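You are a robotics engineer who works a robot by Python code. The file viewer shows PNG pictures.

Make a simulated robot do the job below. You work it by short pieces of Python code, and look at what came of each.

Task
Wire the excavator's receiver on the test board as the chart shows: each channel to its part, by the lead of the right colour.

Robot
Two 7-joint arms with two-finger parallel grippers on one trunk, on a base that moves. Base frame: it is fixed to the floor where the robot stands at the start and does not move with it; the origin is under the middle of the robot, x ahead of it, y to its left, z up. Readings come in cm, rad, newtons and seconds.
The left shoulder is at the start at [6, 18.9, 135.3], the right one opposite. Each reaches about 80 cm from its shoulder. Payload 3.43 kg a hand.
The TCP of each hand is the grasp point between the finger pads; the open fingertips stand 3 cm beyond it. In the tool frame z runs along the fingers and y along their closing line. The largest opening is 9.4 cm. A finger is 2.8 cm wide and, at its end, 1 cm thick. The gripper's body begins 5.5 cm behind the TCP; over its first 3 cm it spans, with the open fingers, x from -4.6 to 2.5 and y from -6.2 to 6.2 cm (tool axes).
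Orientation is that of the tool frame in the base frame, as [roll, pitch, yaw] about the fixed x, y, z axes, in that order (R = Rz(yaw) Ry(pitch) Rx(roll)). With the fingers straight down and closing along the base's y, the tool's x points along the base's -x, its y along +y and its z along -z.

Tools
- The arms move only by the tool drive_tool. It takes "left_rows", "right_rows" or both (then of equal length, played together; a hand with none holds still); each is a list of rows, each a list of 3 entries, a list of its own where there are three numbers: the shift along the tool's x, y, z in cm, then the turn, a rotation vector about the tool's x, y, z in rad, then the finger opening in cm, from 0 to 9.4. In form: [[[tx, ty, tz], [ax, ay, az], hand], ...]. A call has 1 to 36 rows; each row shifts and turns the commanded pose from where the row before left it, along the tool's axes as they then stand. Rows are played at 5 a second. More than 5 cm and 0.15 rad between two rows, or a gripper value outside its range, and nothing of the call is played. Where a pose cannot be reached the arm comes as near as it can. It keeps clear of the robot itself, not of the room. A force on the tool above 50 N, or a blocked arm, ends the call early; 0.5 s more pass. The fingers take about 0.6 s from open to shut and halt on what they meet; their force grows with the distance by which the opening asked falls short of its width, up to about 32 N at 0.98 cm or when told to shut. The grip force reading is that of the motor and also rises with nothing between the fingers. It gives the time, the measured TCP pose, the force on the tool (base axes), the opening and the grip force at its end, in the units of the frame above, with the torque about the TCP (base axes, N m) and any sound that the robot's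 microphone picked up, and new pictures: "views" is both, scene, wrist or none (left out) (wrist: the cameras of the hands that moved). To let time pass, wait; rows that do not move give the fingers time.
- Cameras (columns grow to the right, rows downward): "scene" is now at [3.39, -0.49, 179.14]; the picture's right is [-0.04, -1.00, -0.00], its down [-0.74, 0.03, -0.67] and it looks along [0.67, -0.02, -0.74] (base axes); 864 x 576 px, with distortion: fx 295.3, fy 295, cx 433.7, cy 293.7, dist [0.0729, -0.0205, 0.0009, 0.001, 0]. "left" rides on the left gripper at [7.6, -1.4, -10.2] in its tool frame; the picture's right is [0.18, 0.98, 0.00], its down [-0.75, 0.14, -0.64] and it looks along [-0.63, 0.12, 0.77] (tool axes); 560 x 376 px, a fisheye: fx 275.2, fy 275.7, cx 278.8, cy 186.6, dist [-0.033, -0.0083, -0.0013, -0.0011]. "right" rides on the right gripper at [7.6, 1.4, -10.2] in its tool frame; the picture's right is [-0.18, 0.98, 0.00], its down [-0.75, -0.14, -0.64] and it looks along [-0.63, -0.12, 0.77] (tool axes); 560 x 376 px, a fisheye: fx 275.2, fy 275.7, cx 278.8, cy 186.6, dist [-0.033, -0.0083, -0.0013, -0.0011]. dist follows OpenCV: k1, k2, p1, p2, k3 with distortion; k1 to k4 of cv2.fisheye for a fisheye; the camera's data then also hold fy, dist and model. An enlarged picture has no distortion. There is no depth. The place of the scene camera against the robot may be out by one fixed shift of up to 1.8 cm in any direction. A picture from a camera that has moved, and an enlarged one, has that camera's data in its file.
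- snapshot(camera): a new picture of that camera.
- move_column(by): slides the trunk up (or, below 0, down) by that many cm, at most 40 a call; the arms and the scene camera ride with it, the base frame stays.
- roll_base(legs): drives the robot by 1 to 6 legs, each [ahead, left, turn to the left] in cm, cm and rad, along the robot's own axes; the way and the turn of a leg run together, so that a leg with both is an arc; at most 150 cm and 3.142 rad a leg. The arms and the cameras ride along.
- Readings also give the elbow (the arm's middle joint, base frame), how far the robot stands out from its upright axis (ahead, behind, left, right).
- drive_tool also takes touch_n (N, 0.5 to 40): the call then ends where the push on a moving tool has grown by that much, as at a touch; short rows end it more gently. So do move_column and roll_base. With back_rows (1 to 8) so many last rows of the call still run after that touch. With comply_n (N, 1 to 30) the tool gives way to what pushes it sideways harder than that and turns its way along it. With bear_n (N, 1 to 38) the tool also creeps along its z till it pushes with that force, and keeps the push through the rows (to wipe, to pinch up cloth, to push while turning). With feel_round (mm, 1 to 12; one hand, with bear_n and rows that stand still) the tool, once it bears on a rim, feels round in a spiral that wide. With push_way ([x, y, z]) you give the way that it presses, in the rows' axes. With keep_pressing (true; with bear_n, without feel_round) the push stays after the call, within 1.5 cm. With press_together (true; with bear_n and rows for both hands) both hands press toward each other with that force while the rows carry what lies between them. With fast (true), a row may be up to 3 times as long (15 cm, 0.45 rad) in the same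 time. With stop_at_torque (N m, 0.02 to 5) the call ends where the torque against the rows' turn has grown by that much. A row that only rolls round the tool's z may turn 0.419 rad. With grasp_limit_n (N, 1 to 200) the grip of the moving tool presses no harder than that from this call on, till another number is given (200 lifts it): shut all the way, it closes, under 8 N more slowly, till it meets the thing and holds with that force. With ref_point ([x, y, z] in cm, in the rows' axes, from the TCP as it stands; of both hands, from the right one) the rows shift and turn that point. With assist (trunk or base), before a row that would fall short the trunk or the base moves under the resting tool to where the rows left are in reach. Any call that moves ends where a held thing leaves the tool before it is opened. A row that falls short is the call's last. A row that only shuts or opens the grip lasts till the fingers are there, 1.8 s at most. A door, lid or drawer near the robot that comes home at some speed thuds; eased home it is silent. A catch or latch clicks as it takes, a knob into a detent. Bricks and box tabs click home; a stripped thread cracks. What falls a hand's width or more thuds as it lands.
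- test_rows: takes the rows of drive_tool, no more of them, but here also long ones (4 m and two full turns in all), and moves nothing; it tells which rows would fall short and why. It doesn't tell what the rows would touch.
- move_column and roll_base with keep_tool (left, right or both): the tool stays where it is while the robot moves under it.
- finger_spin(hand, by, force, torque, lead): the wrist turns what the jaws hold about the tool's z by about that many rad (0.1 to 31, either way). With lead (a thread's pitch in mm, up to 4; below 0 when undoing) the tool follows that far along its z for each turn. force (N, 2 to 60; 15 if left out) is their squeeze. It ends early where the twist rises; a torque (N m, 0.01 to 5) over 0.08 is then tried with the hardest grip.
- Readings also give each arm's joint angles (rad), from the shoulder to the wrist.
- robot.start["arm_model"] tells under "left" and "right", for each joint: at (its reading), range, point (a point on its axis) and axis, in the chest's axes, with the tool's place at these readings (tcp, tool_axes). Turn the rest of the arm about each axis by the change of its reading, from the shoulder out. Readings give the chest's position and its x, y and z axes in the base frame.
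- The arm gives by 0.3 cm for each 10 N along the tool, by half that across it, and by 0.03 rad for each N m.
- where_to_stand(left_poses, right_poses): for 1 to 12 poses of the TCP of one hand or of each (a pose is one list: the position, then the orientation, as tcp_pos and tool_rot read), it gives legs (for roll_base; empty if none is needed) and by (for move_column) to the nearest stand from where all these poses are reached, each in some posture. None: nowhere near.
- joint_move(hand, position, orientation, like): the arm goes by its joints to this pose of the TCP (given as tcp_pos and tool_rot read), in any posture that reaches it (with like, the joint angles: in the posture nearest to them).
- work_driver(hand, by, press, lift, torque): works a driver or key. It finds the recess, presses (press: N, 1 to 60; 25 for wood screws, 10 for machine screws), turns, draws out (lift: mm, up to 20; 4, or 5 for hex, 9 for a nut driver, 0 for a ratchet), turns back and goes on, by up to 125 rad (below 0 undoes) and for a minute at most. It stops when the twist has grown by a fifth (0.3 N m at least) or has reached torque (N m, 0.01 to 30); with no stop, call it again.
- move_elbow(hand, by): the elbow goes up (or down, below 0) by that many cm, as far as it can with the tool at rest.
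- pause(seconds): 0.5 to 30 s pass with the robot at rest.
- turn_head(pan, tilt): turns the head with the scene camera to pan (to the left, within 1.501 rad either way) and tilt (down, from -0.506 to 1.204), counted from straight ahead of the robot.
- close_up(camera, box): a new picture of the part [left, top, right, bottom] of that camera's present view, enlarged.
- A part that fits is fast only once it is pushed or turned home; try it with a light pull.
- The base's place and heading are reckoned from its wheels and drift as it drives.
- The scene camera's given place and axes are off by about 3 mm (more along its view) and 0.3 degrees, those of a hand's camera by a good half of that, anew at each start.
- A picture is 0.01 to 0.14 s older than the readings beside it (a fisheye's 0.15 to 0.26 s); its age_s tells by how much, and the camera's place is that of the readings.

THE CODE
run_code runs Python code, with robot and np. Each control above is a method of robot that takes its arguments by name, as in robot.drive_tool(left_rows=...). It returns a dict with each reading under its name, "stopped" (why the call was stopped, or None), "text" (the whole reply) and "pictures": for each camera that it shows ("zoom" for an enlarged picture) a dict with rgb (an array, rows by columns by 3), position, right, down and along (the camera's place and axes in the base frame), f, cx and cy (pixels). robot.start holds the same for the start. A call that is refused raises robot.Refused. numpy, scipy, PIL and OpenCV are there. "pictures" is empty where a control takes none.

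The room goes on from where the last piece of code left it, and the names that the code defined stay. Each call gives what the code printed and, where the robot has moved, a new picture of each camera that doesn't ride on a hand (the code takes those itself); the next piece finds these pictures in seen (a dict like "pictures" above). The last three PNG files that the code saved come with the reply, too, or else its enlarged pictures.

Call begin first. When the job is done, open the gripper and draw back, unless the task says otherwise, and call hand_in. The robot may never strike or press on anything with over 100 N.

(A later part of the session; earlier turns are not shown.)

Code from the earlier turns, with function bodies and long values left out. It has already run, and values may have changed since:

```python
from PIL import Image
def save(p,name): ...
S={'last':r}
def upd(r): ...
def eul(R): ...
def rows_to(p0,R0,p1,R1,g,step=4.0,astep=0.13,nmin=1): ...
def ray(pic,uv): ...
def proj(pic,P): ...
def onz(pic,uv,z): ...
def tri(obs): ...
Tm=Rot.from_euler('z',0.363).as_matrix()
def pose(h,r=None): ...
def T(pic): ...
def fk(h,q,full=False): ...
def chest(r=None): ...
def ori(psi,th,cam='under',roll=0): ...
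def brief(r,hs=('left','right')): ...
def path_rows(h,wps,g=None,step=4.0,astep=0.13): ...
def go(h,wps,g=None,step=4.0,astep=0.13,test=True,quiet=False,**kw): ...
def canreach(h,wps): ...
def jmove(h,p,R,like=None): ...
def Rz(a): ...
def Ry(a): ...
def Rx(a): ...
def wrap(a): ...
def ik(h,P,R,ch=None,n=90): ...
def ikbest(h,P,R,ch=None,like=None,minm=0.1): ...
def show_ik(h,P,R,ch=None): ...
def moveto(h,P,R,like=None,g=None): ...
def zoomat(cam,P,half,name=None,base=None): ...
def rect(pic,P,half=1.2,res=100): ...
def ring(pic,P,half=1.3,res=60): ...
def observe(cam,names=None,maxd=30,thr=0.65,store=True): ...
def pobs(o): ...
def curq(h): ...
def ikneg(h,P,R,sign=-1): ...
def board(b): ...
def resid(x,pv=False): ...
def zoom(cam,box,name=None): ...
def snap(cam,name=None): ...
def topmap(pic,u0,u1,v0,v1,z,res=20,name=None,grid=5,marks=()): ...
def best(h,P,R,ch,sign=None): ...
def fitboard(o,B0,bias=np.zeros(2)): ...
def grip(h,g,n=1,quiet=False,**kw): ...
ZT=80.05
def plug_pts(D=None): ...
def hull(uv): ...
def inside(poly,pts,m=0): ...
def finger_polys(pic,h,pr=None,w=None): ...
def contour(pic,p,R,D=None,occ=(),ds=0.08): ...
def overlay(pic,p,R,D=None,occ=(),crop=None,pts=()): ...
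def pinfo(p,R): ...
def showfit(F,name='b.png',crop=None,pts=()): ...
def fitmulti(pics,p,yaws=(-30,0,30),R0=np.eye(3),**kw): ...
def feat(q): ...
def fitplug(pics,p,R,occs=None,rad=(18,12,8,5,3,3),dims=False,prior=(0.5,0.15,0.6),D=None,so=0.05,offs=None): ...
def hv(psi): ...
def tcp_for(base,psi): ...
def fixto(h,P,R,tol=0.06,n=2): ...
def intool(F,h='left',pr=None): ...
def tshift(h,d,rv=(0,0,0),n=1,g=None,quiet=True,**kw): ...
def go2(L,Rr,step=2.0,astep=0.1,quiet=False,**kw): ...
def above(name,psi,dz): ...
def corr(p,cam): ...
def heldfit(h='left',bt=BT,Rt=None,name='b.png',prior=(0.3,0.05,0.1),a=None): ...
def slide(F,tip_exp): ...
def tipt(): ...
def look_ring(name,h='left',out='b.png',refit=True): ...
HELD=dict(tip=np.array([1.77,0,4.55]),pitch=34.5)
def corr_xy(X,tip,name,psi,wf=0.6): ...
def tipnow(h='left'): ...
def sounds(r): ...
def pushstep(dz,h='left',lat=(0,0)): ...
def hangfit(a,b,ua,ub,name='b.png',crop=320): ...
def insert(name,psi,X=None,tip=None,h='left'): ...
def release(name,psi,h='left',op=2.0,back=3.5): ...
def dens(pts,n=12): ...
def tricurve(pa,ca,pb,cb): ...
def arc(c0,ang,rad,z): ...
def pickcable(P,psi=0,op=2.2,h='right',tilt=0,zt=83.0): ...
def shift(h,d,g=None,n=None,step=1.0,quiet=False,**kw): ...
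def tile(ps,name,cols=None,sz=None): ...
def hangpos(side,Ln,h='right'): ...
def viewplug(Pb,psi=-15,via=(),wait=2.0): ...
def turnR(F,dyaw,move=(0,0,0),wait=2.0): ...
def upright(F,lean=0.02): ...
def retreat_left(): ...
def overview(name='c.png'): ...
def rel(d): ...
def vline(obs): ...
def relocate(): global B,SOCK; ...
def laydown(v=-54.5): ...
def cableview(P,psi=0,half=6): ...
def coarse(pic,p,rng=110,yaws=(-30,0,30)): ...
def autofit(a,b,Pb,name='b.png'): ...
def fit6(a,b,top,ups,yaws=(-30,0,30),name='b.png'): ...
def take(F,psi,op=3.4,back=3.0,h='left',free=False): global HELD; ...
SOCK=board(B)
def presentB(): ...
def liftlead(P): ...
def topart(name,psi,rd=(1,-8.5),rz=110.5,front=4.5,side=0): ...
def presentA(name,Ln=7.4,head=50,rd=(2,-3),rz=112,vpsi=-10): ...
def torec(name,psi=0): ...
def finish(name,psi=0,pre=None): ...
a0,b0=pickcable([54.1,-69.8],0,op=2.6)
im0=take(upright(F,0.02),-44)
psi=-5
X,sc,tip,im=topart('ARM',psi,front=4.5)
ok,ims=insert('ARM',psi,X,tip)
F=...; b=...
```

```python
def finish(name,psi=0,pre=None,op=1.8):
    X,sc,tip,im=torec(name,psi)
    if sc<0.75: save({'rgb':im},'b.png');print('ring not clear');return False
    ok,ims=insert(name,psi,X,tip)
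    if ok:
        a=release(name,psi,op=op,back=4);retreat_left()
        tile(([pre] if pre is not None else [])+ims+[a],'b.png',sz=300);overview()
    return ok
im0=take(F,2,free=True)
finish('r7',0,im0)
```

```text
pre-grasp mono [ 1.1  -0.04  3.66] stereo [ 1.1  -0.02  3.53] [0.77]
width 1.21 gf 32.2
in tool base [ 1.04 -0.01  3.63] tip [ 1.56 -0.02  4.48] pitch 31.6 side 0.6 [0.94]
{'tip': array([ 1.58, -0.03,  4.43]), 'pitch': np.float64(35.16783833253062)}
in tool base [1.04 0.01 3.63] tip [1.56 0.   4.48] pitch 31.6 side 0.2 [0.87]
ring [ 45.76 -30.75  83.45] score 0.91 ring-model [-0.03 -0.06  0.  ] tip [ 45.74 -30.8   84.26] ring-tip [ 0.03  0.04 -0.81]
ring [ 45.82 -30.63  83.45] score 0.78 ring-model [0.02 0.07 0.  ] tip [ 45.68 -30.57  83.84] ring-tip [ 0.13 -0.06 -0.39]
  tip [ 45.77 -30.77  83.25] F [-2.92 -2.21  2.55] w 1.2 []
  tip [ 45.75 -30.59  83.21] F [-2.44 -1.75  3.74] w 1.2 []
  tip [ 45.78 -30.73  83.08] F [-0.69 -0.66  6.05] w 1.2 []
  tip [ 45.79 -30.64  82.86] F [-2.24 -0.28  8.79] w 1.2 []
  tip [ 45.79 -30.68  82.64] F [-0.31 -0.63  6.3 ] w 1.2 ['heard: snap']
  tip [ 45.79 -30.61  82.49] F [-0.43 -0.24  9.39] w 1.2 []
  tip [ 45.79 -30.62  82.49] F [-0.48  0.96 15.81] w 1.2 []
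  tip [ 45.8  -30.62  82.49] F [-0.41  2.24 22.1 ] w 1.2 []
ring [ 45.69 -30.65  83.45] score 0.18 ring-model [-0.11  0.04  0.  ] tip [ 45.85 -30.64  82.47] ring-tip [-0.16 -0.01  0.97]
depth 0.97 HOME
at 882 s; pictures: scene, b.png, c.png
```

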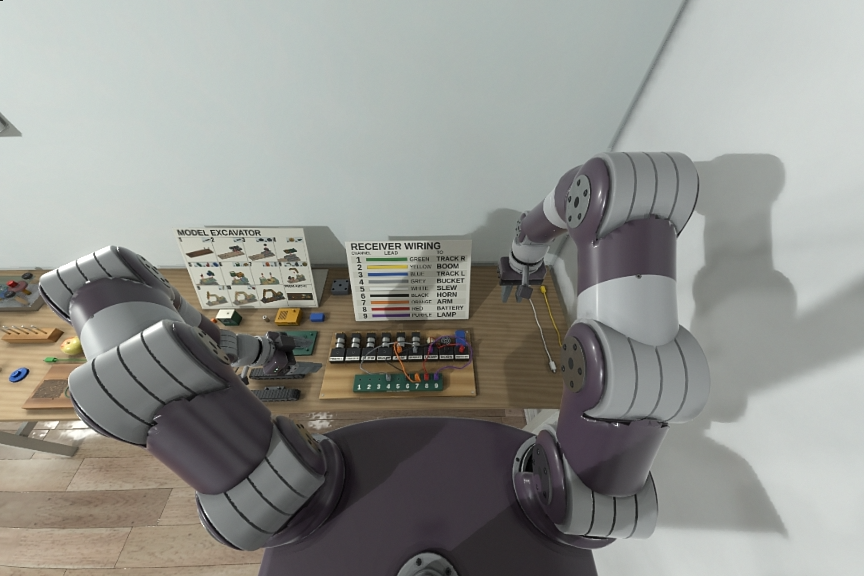

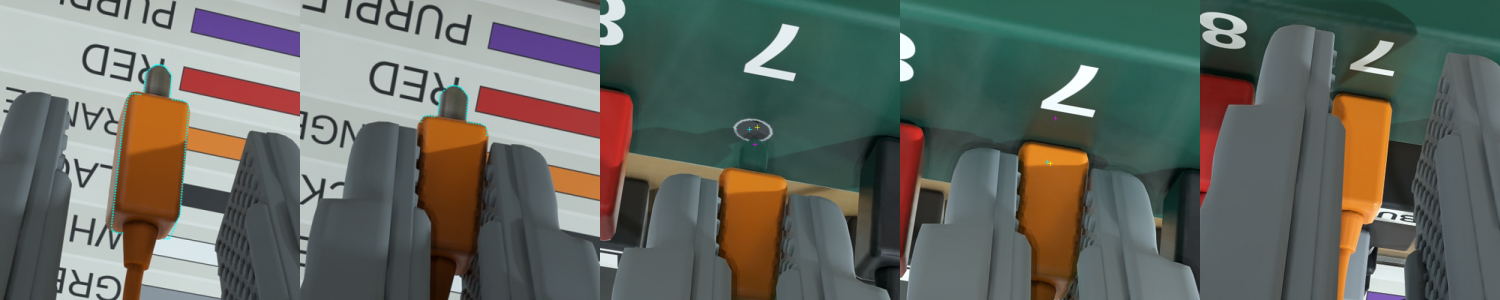

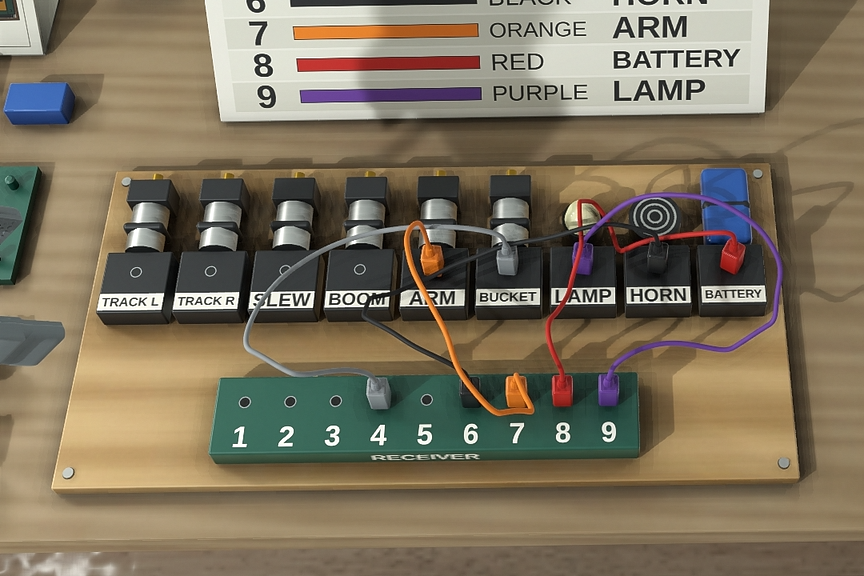

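```python
r=go('left',[([46,-2,110],None)],quiet=True)
r=upd(robot.move_column(by=124-chest()[0][2]))
r=go('right',[([62,-73,96],ori(0,0))],quiet=True)
a0,b0=pickcable([62.6,-74.9],0,op=2.6)
tile([a0,b0],'a.png',sz=260)
liftlead([61,-70])
F,a,b=presentB()
```

```text
['stopped in row 8 (right hand): the force on the tool changed by as muc']
touch z 83.03 width 0.18
width 0.18
t=920.2 stopped=None
 left p=[ 48.29 -49.    99.85] z=[ 0.54 -0.2  -0.82] x=[-0.77  0.28 -0.57] F=[0.76 0.03 0.4 ] w=6.02 gf=0.1 q=[-0.92  0.73  0.84  1.35  0.83 -0.44 -0.28]
tri [ 54.69 -51.81  97.61] [0.0, 0.0] | base [ 54.57 -51.8   95.15] up [-0.03  0.02  1.  ] tilt 1.9 yaw 35.6 [0.77, 0.55] [ 0.13 -0.05  0.01]
at 922 s; pictures: scene, a.png, b.png
```

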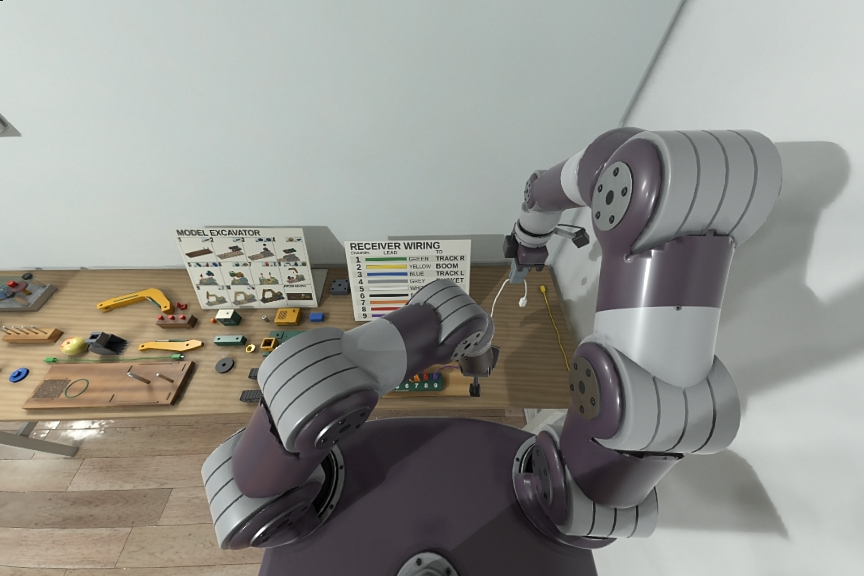

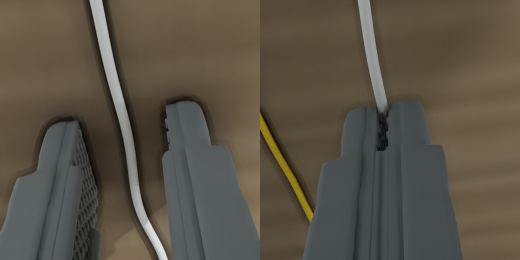

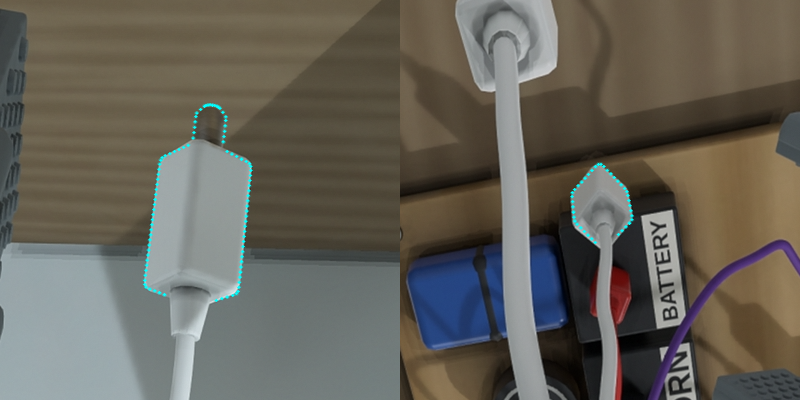

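```python
def topart(name,psi,rd=(1,-8.5),rz=110.5,front=4.5,side=0):
    P,Rr=above(name,psi,0.7);Sx=SOCK[name];Rp=np.array([Sx[0]+rd[0],Sx[1]+rd[1],rz])
    pl,Rl=pose('left');pr,Rr0=pose('right')
    go2((np.r_[pl[0]-2,pl[1]+2,P[2]+16],Rr),(np.r_[pr[0],pr[1]-1,124],None),quiet=True,touch_n=4)
    go2((P+[-front,side,16],Rr),(Rp+[-2,0,12],None),quiet=True,touch_n=4)
    go2((P+[-front,side,0.3],Rr),(Rp+[-1,0,0.3],None),step=1.2,quiet=True,touch_n=3)
    go2((P,Rr),(Rp,None),step=0.7,touch_n=3,quiet=True)
    upd(robot.pause(seconds=0.6))
    X,sc,tip,a,im=look_ring(name,out=None)
    return X,sc,tip,im
im0=take(upright(F,0.01),-52)
psi=-10
X,sc,tip,im=topart('SLEW',psi,front=4.5)
b=zoomat('right',SOCK['SLEW']+[-3,0,3],90)
tile([im0,im,b],'b.png',sz=360)
```

```text
pre-grasp mono [1.33 0.14 3.48] stereo [1.19 0.14 3.48] [0.72]
width 1.17 gf 32.3
in tool base [ 0.95 -0.01  3.62] tip [ 1.45 -0.01  4.48] pitch 30.1 side -0.2 [0.91]
{'tip': array([ 1.49, -0.02,  4.38]), 'pitch': np.float64(35.81319541931086)}
NOT MOVED right hand would fall short: row 18 (row 18: joint 3, 6 at its end (1 is at the shoulder); short by 1.9 cm and 0.017 rad; no clear posture reaches the last pose from here; it does with the base 10.0 cm ahead and 0.0 to the left; it does with the tool turned by [0.244, -0.105, 0.0] rad about the base axes; with assist the robot looks for a place from which the rows are in reach)
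Traceback (most recent call last):
  File "code91", line 14, in <module>
    X,sc,tip,im=topart('SLEW',psi,front=4.5)
                ~~~~~~^^^^^^^^^^^^^^^^^^^^^^
  File "code91", line 6, in topart
    go2((P+[-front,side,16],Rr),(Rp+[-2,0,12],None),quiet=True,touch_n=4)
    ~~~^^^^^^^^^^^^^^^^^^^^^^^^^^^^^^^^^^^^^^^^^^^^^^^^^^^^^^^^^^^^^^^^^^
  File "code39", line 9, in go2
    if 'every row is in reach' not in t: print('NOT MOVED',t);raise RuntimeError('reach')
                                                              ^^^^^^^^^^^^^^^^^^^^^^^^^^^
RuntimeError: reach
at 932 s; pictures: scene, b.png
```

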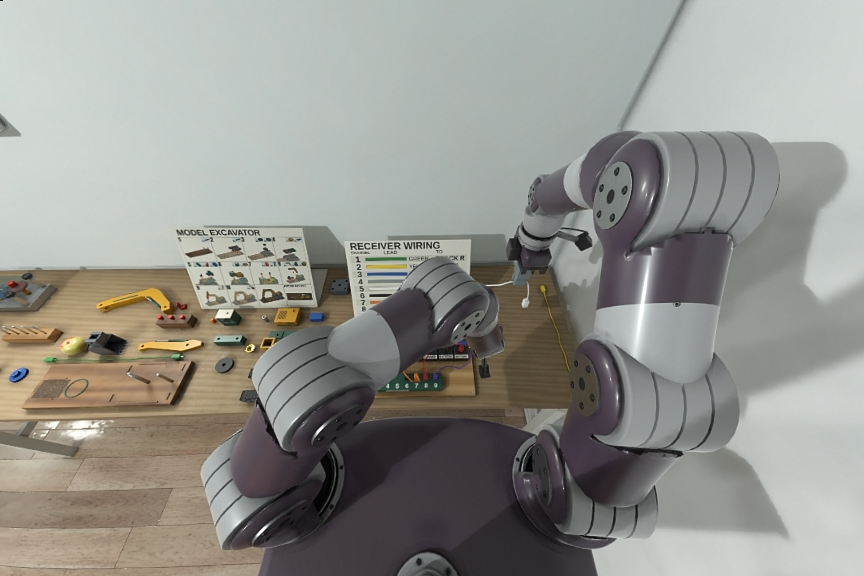

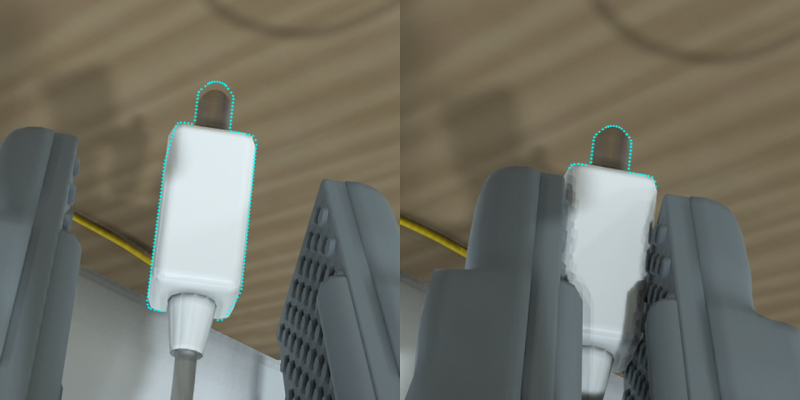

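```python
def rori(head,t,d=45): return Rz(np.radians(d))@Ry(-np.radians(t))@Rz(np.radians(-d))@ori(head,0)
HELD['pitch']=33.0
def topart2(name,psi,rd=(1,-8.5),rz=110.5,front=4.5,side=0,t=15):
    P,Rr=above(name,psi,0.7);Sx=SOCK[name];Rp=np.array([Sx[0]+rd[0],Sx[1]+rd[1],rz])
    go2((P+[-front,side,16],Rr),(Rp+[-2,0,11],rori(90,t+5)),quiet=True,touch_n=4)
    go2((P+[-front,side,0.3],Rr),(Rp+[-1,0,0.3],rori(90,t)),step=1.2,quiet=True,touch_n=3)
    go2((P,Rr),(Rp,None),step=0.7,touch_n=3,quiet=True)
    upd(robot.pause(seconds=0.6))
    X,sc,tip,a,im=look_ring(name,out=None)
    return X,sc,tip,im
X,sc,tip,im=topart2('SLEW',psi,front=4.5,t=12)
b=zoomat('right',SOCK['SLEW']+[-3,0,3],90)
tile([im,b],'b.png',sz=400)
```

```text
in tool base [ 0.98 -0.02  3.56] tip [ 1.49 -0.02  4.42] pitch 30.8 side 0.1 [0.61]
ring [ 55.08 -14.23  83.45] score 0.87 ring-model [-0.01  0.    0.  ] tip [ 54.99 -14.38  83.86] ring-tip [ 0.09  0.15 -0.42]
at 957 s; pictures: scene, b.png
```

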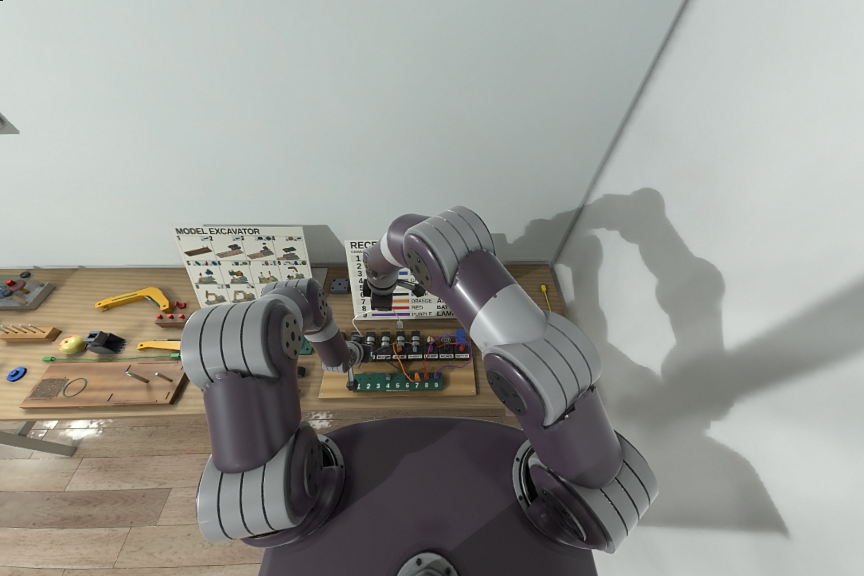

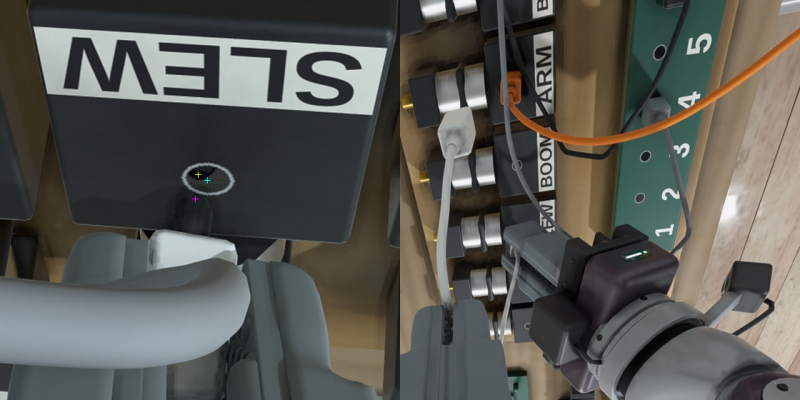

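```python
def hangpos(side,Ln,h='right'):
    p,R=pose(h);return p+R@[side*3.5,0,2.85]+[0,0,-(Ln-0.8)-3.3]
def presentA(name,Ln=7.4,head=50,rd=(1.5,-3.5),rz=112,vpsi=-10,t=12):
    Sx=SOCK[name]
    go('left',[(pose('left')[0]+[-2,0,3],None),(pose('left')[0]+[-3.5,0,11],None)],step=1.2,touch_n=3,quiet=True)
    go('right',[([Sx[0]+rd[0],Sx[1]+rd[1],rz],rori(head,t))],step=0.8,astep=0.07,touch_n=2.5,quiet=True)
    Pb=hangpos(1,Ln)
    a,b=viewplug(Pb,vpsi,wait=1.5)
    return autofit(a,b,Pb),a,b
ok,ims=insert('SLEW',psi,X,tip)
if ok:
    a=release('SLEW',psi,back=3.2);tile(ims+[a],'a.png',sz=300)
    F,a,b=presentA('SLEW')
```

```text
ring [ 55.14 -14.19  83.45] score 0.89 ring-model [0.05 0.04 0.  ] tip [ 55.13 -14.17  84.05] ring-tip [ 0.02 -0.03 -0.6 ]
  tip [ 55.13 -14.35  83.51] F [-1.11  0.43  8.17] w 1.17 []
  tip [ 54.94 -14.12  83.17] F [-1.88  0.91  7.13] w 1.17 []
  tip [ 54.95 -14.13  83.13] F [-2.77  0.53  7.81] w 1.17 []
  tip [ 54.87 -14.24  82.94] F [-2.9   0.25  6.85] w 1.17 []
  tip [ 54.82 -14.17  82.85] F [-3.01  0.55  7.56] w 1.17 ['heard: snap']
  tip [ 54.82 -14.17  82.84] F [-4.04  0.82 14.66] w 1.17 []
  tip [ 54.83 -14.17  82.83] F [-3.07  1.15 19.52] w 1.17 []
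ring [ 55.05 -14.26  83.45] score 0.29 ring-model [-0.04 -0.03  0.  ] tip [ 54.82 -14.16  82.72] ring-tip [ 0.23 -0.1   0.73]
depth 0.73 NOT HOME
at 968 s; pictures: scene, b.png
```

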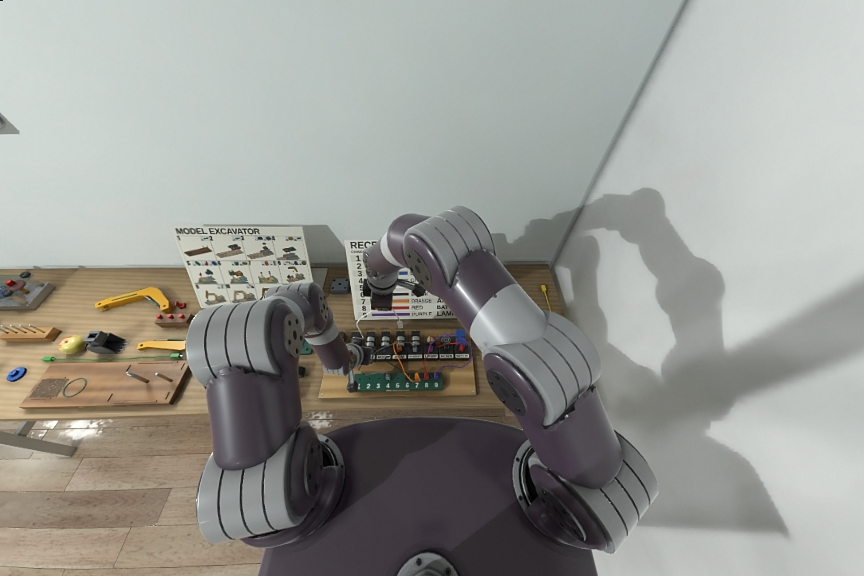

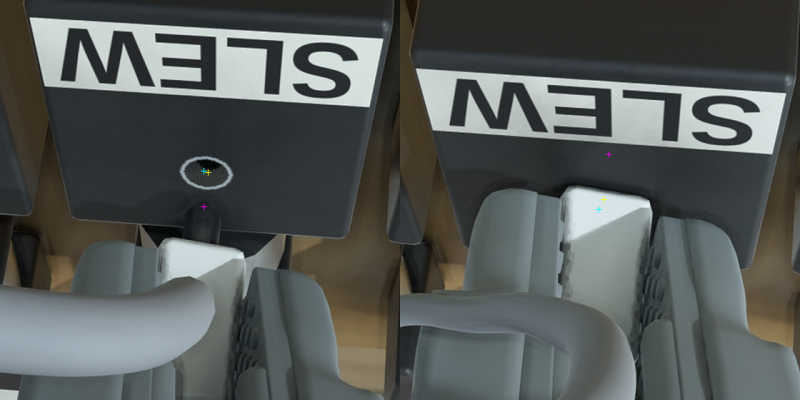

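```python
a=release('SLEW',psi,back=3.2)
Fs=fitplug([a],SOCK['SLEW'],Rz(np.radians(psi)),occs=[finger_polys(a,'left',a['pose'])],prior=(0.05,0.02,0.2));print(pinfo(Fs['p'],Fs['R']),Fs['q'],SOCK['SLEW'])
save(a,'a.png')
F,a,b=presentA('SLEW')
```

```text
base [ 55.06 -14.16  83.49] up [-0.  0.  1.] tilt 0.4 yaw -11.5 [0.65] [ 55.09 -14.24  83.45]
t=981.2 stopped=None
 left p=[ 47.63 -18.71 102.88] z=[ 0.56 -0.1  -0.82] x=[-0.81  0.14 -0.57] F=[-0.07  0.67  0.7 ] w=6.00 gf=0.1 q=[-0.02  0.2   1.28  1.76 -0.12 -0.7  -0.02]
tri [ 55.   -20.17 100.17] [0.046, 0.046] | base [ 54.87 -20.21  97.69] up [-0.01  0.01  1.  ] tilt 0.5 yaw 8.8 [0.72, 0.56] [0.09 0.06 0.15]
at 983 s; pictures: scene, a.png, b.png
```

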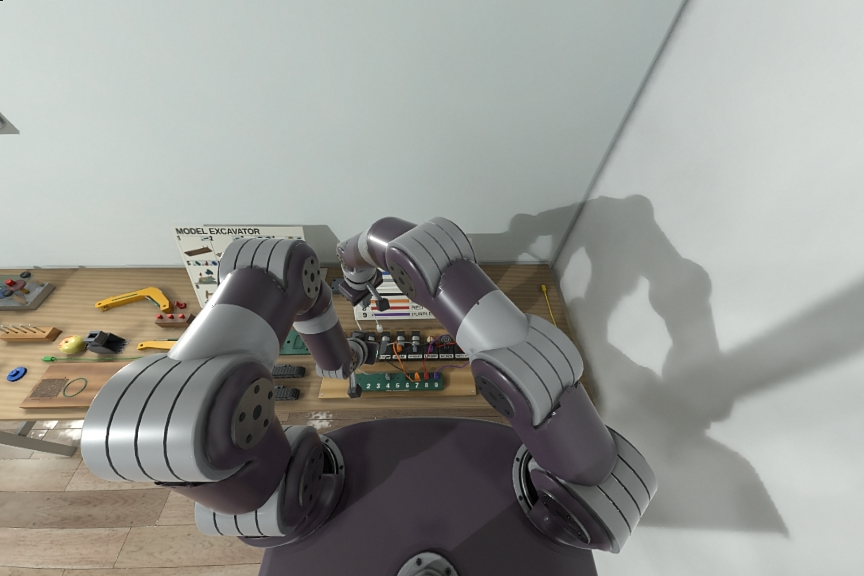

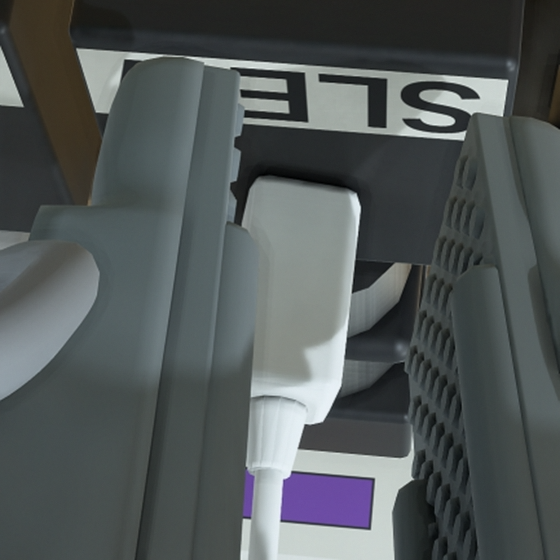

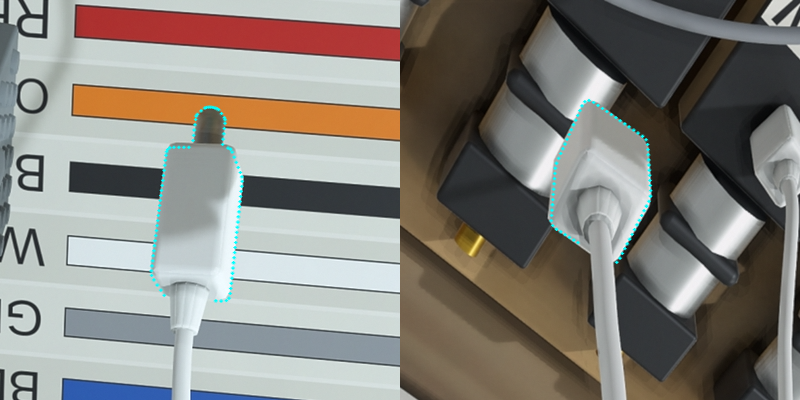

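```python
def insert(name,psi,X=None,tip=None,h='left'):
    ims=[]
    if X is None: X,sc,tip,a,im=look_ring(name,h,out=None)
    d=corr_xy(X,tip,name,psi)
    if np.linalg.norm(d)>0.8: raise RuntimeError('large offset')
    shift(h,d+[0,0,SOCK[name][2]+0.55-tip[2]],n=3,quiet=True);upd(robot.pause(seconds=0.6))
    X,sc,tip,a,im=look_ring(name,h,out=None,refit=False);ims.append(im)
    d=corr_xy(X,tip,name,psi) if sc>0.55 else np.r_[(SOCK[name]-tip)[:2],0]
    if np.linalg.norm(d)>0.5: tile(ims,'b.png');raise RuntimeError('large offset')
    shift(h,d,n=2,quiet=True)
    dz=tip[2]-SOCK[name][2]-0.1
    shift(h,[0,0,-dz],step=0.15,quiet=True)
    lat=np.zeros(2);snapped=False;log=[]
    for i in range(15):
        p,R=pose(h)
        rows=[[(R.T@[lat[0],lat[1],-0.2]).tolist(),[0,0,0],0]]+[[[0,0,0],[0,0,0],0]]*3
        r=upd(robot.drive_tool(**{h+'_rows':rows},touch_n=15))
        Fz=Tm.T@np.array(r.get(h+'_mean force',r[h+'_force']));dep=SOCK[name][2]-tipnow(h)[2]
        sn='snap' in r['text'];snapped|=sn;log.append('%.2f:%.1f%s'%(dep,Fz[2],' '+str(sounds(r)) if sounds(r) else ''))
        lat=np.clip(Fz[:2]*0.012,-0.05,0.05)
        if r['stopped'] or Fz[2]>15 or (Fz[2]>11.5 and dep<0.35 and not snapped): break
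    print('  depth:force',' | '.join(log),'lateral',Fz[:2])
    ok=snapped and Fz[2]>12
    p,R=pose(h);a=zoomat(h,SOCK[name]+[0,0,0.6],47);ims.append(a['rgb'])
    print(name,'HOME' if ok else 'NOT HOME')
    shift(h,[0,0,0.028*Fz[2]],n=2,quiet=True)
    tile(ims,'b.png',sz=400)
    return ok,ims
im0=take(upright(F,0.02),6)
finish('r5',0,im0)
```

```text
pre-grasp mono [ 1.23 -0.15  3.71] stereo [ 1.23 -0.12  3.75] [0.75]
width 1.18 gf 32.2
in tool base [ 1.06 -0.02  3.66] tip [ 1.61 -0.03  4.49] pitch 33.4 side 0.4 [0.69]
{'tip': array([ 1.63, -0.03,  4.43]), 'pitch': np.float64(35.891950983665225)}
in tool base [ 1.08 -0.01  3.64] tip [ 1.66 -0.02  4.46] pitch 35.5 side 0.3 [0.52]
ring [ 45.58 -24.69  83.45] score 0.87 ring-model [-0.18  0.01  0.  ] tip [ 45.55 -24.55  83.94] ring-tip [ 0.03 -0.13 -0.49]
ring [ 45.66 -24.73  83.45] score 0.88 ring-model [-0.1  -0.03  0.  ] tip [ 45.69 -24.69  84.14] ring-tip [-0.04 -0.03 -0.69]
  depth:force 0.06:1.4 | 0.09:6.4 | 0.31:6.5 | 0.50:8.7 | 0.64:6.5 | 0.84:6.9 ['heard: snap'] | 0.85:12.7 | 0.85:19.4 lateral [-0.41  2.98]
r5 HOME
at 1046 s; pictures: scene, b.png, c.png
```

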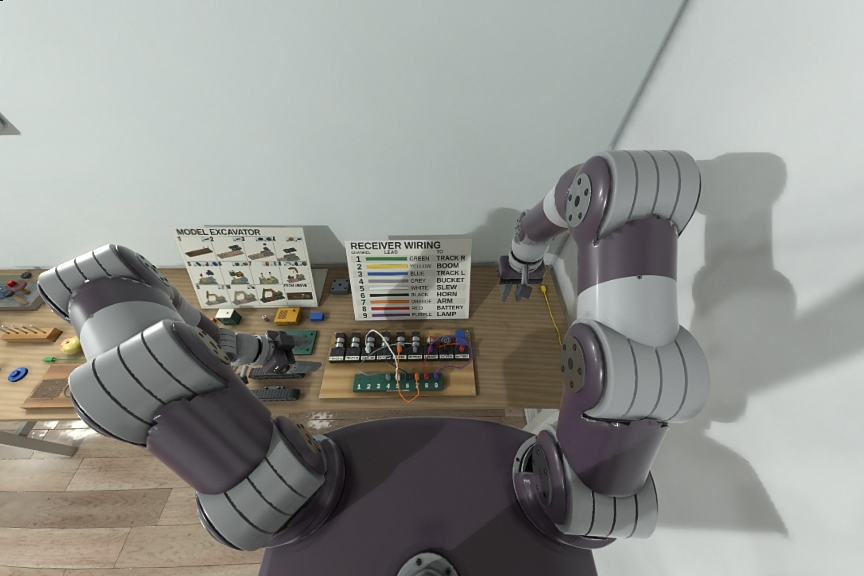

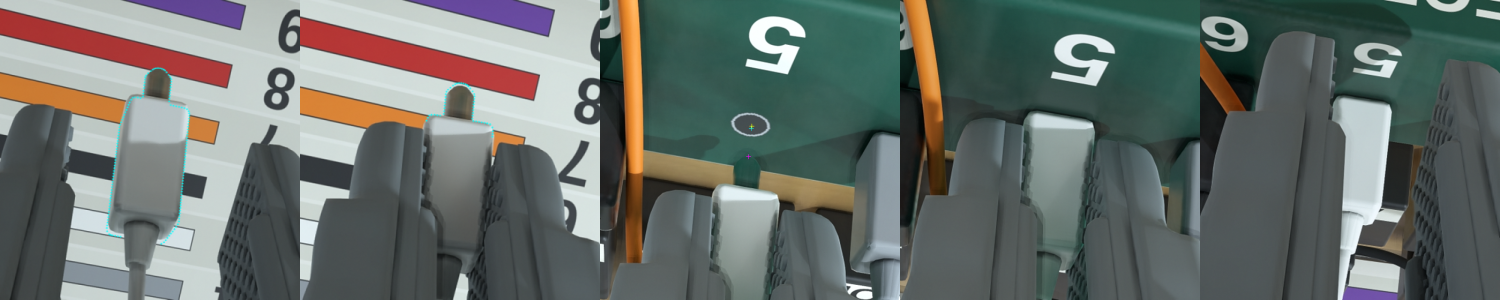

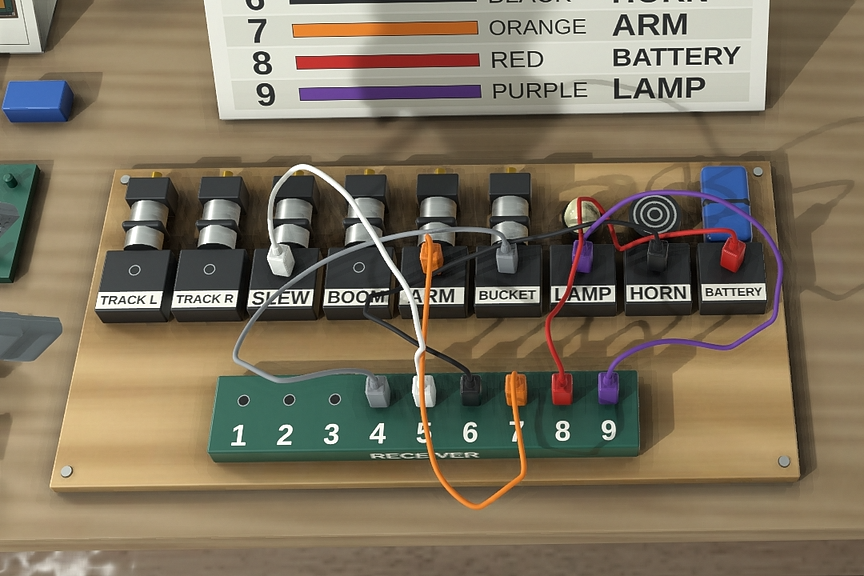

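```python
r=go('left',[([46,2,112],None)],quiet=True)
r=upd(robot.move_column(by=125-chest()[0][2]))
r=go('right',[([56,-72,98],ori(0,0)),([56,-76,92],ori(0,0))],g=2.6,quiet=True)
h3=snap('right')
im=topmap(h3,40,64,-90,-72,ZT+0.1,22,None,grid=2)
tile([h3,im],'b.png');print(Tm.T@np.array(S['last']['right_elbow']))
```

```text
[ 41.34 -68.22 134.68]
at 1050 s; pictures: scene, b.png
```

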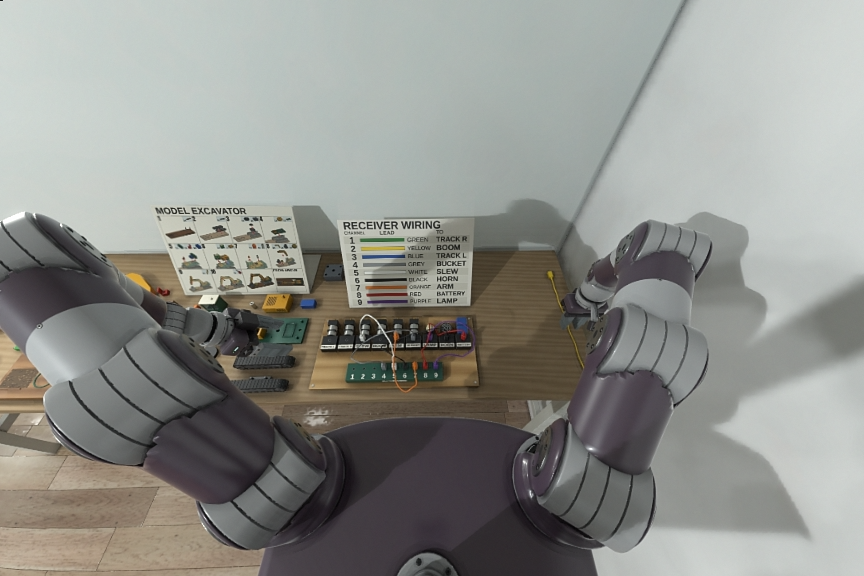

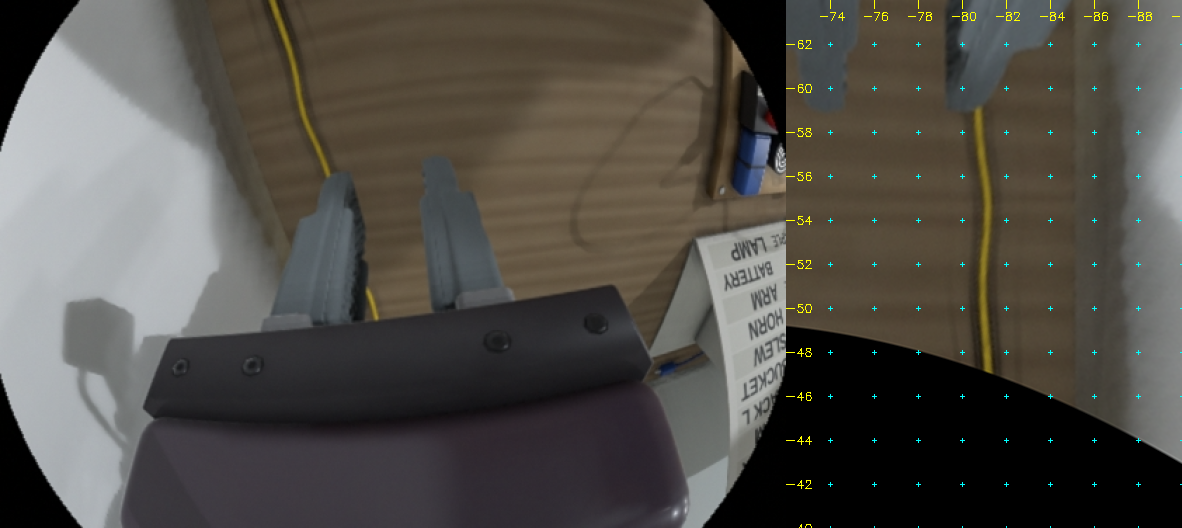

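```python
Rw=Rx(-np.radians(13))@ori(0,0);print(Rw[:,2])
r=go('right',[([44,-78,90],Rw)],g=3.0,quiet=True)
z=zoomat('right',[43,-81,ZT+0.6],80)
im=topmap(z,37,49,-87,-75,ZT+1.0,36,None,grid=2)
tile([z,im],'b.png',sz=432);print(Tm.T@np.array(S['last']['right_elbow']))
```

```text
[ 0.   -0.22 -0.97]
[ 35.66 -67.98 135.04]
at 1051 s; pictures: scene, b.png
```

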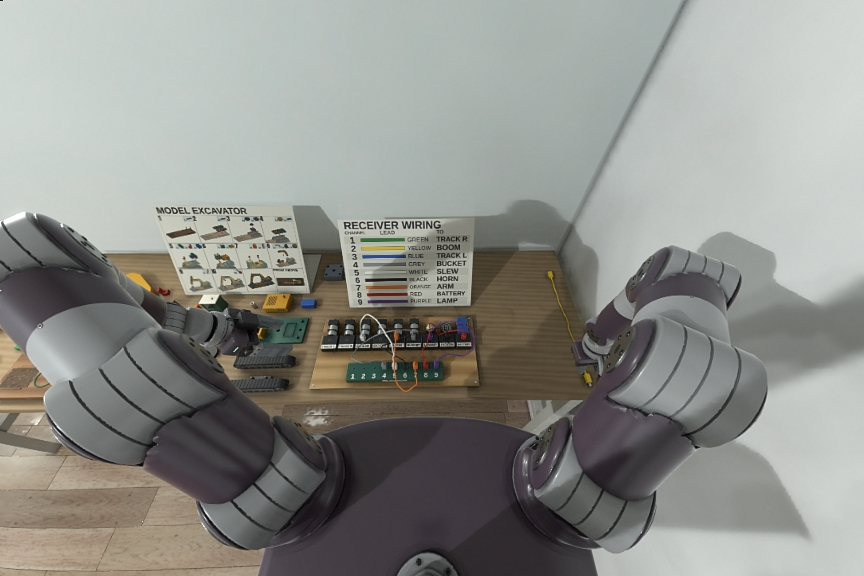

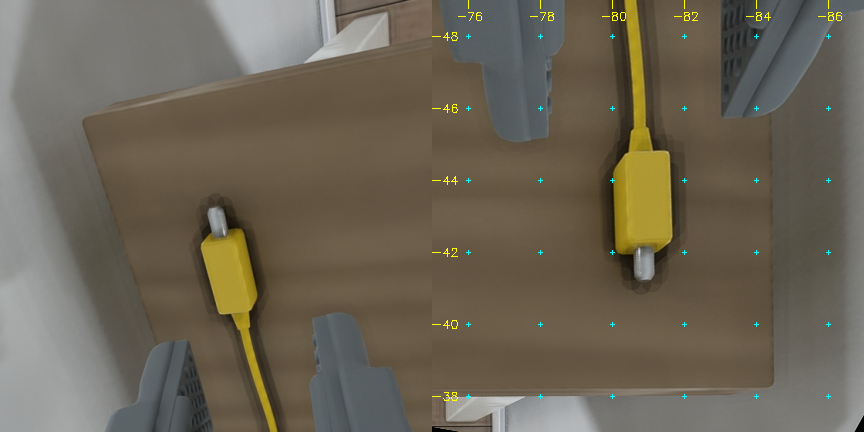

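```python
tipc=np.array([43.5,-81.0,80.62]);Pp=tipc-3*Rw[:,2]
r=go('right',[(Pp+[0,0,3],Rw)],g=2.4,step=1.0,touch_n=2.5,quiet=True)
r=go('right',[(Pp,Rw)],step=0.3,touch_n=2.5,test=False)
r=grip('right',0,n=2)
z=zoomat('right',[43,-81,ZT+0.6],70)
assert 1.0<r['right_gripper_width']<1.5
r=go('right',[(Pp+[0,0.5,1.2],None),([44.5,-65,84.7],Rz(np.radians(-18))@Rx(-np.radians(4))@ori(0,0))],step=1.2,touch_n=3,quiet=True)
r=shift('right',[0,0,-2],step=0.2,touch_n=2.5)
r=grip('right',2.6,n=2,quiet=True)
r=go('right',[(pose('right')[0]+[0,0,7],None)],step=2,quiet=True)
z2_=cableview([54,-69],-18,half=8);tile([z,np.array(Image.open('b.png'))],'b.png',sz=432)
```

```text
t=1056.0 stopped=None
 right p=[ 43.53 -80.13  83.65] z=[-0.   -0.22 -0.97] x=[-1.  0.  0.] F=[0.4  0.49 0.5 ] w=2.41 gf=0.0 q=[ 0.65  0.79  1.02  1.1  -1.1   0.2   0.41]
t=1056.7 stopped=None
 right p=[ 43.5  -80.21  83.87] z=[-0.01 -0.22 -0.97] x=[-1.    0.    0.01] F=[-0.56  0.21  4.7 ] w=1.19 gf=31.7 q=[ 0.65  0.79  1.01  1.11 -1.09  0.2   0.41]
t=1065.2 stopped=stopped in row 5 (right hand): the force on the tool changed by as much as was asked; the commanded pose now lies on the row's line, as far along as the tool got
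 right p=[ 44.43 -65.    83.7 ] z=[-0.02 -0.07 -1.  ] x=[-0.95  0.31 -0.  ] F=[-0.12 -0.6   0.  ] w=1.19 gf=31.5 q=[ 0.31  0.69  1.07  1.29 -0.7   0.11  0.69]
 !! stopped in row 5 (right hand): the force on the tool changed by as much as was asked; the commanded pose now lies on the row's line, as far along as the tool got
at 1069 s; pictures: scene, b.png
```

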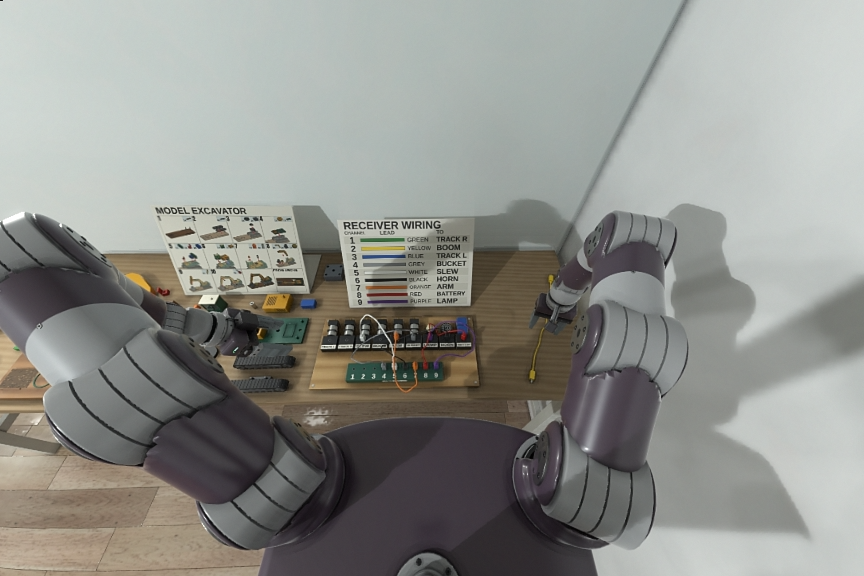

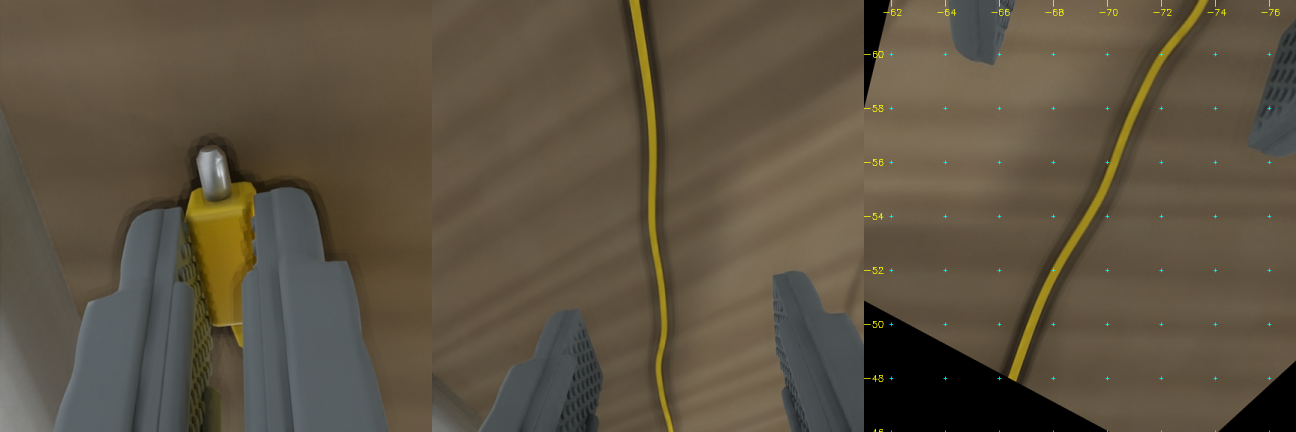

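```python
a0,b0=pickcable([55,-69.8],-24,op=2.4)
liftlead([56,-68])
F,a,b=presentB()
```

```text
['stopped in row 8 (right hand): the force on the tool changed by as muc']
touch z 82.99 width 0.20
width 0.20
t=1101.3 stopped=None
 left p=[ 47.9  -49.4  100.29] z=[ 0.54 -0.2  -0.82] x=[-0.77  0.29 -0.58] F=[-0.57 -0.1   0.1 ] w=6.04 gf=0.0 q=[-0.94  0.73  0.82  1.38  0.84 -0.45 -0.29]
tri [ 54.98 -52.01  97.54] [0.056, 0.056] | base [ 55.03 -51.99  94.97] up [-0.02  0.01  1.  ] tilt 1.3 yaw -37.6 [0.85, 0.81] [ 0.07 -0.02 -0.  ]
at 1103 s; pictures: scene, b.png
```

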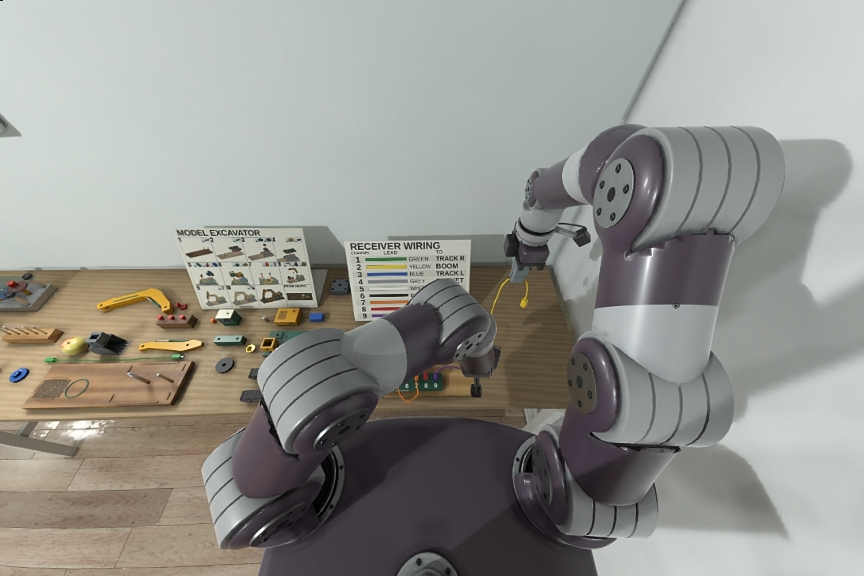

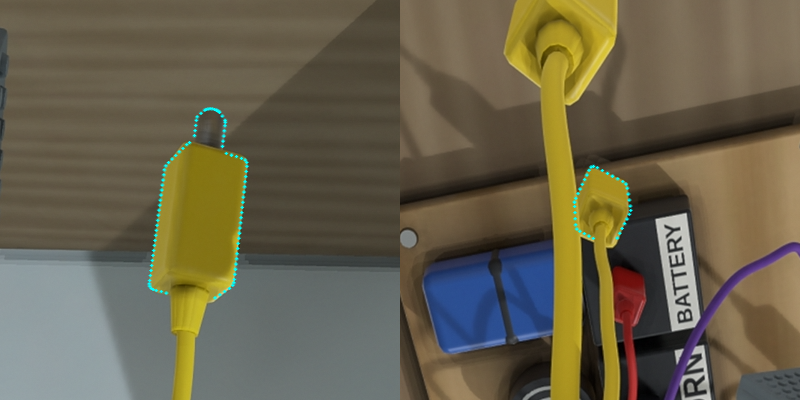

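```python
def topart(name,psi,rd=(1,-8.5),rz=110.5,front=4.5,side=0,t=12,hi=18):
    P,Rr=above(name,psi,0.7);Sx=SOCK[name];Rp=np.array([Sx[0]+rd[0],Sx[1]+rd[1],rz])
    pl,Rl=pose('left');pr,Rr0=pose('right')
    go2((np.r_[pl[0]-2,pl[1]+2,P[2]+hi],Rr),(np.r_[pr[0],pr[1]-1.5,124.5],rori(90,8)),quiet=True,touch_n=4)
    go2((P+[-front,side,hi],Rr),(Rp+[-1,0,13],rori(90,t+8)),quiet=True,touch_n=4)
    go2((P+[-front,side,0.3],Rr),(Rp+[-1.5,side*0.5,0.0],rori(90,t)),step=1.2,quiet=True,touch_n=3)
    go2((P,Rr),(Rp,None),step=0.7,touch_n=3,quiet=True)
    upd(robot.pause(seconds=0.6))
    X,sc,tip,a,im=look_ring(name,out=None)
    return X,sc,tip,im
im0=take(upright(F,0.0),-37)
psi=-15
X,sc,tip,im=topart('BOOM',psi,front=5,side=2.5)
b=zoomat('right',SOCK['BOOM']+[-3,0,3],90)
tile([im0,im,b],'b.png',sz=360)
```

```text
pre-grasp mono [1.16 0.15 3.12] stereo [0.92 0.1  3.56] [0.79]
width 1.21 gf 31.8
in tool base [ 1.06 -0.    3.63] tip [1.59 0.   4.48] pitch 31.6 side -0.3 [0.98]
{'tip': array([ 1.6 , -0.  ,  4.44]), 'pitch': np.float64(34.989843426093564)}
in tool base [ 1.1  -0.01  3.64] tip [ 1.67 -0.01  4.47] pitch 34.4 side 0.3 [0.57]
ring [ 55.09 -19.5   83.45] score 0.92 ring-model [-0.04 -0.07  0.  ] tip [ 55.02 -19.52  84.01] ring-tip [ 0.07  0.02 -0.56]
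at 1139 s; pictures: scene, b.png
```

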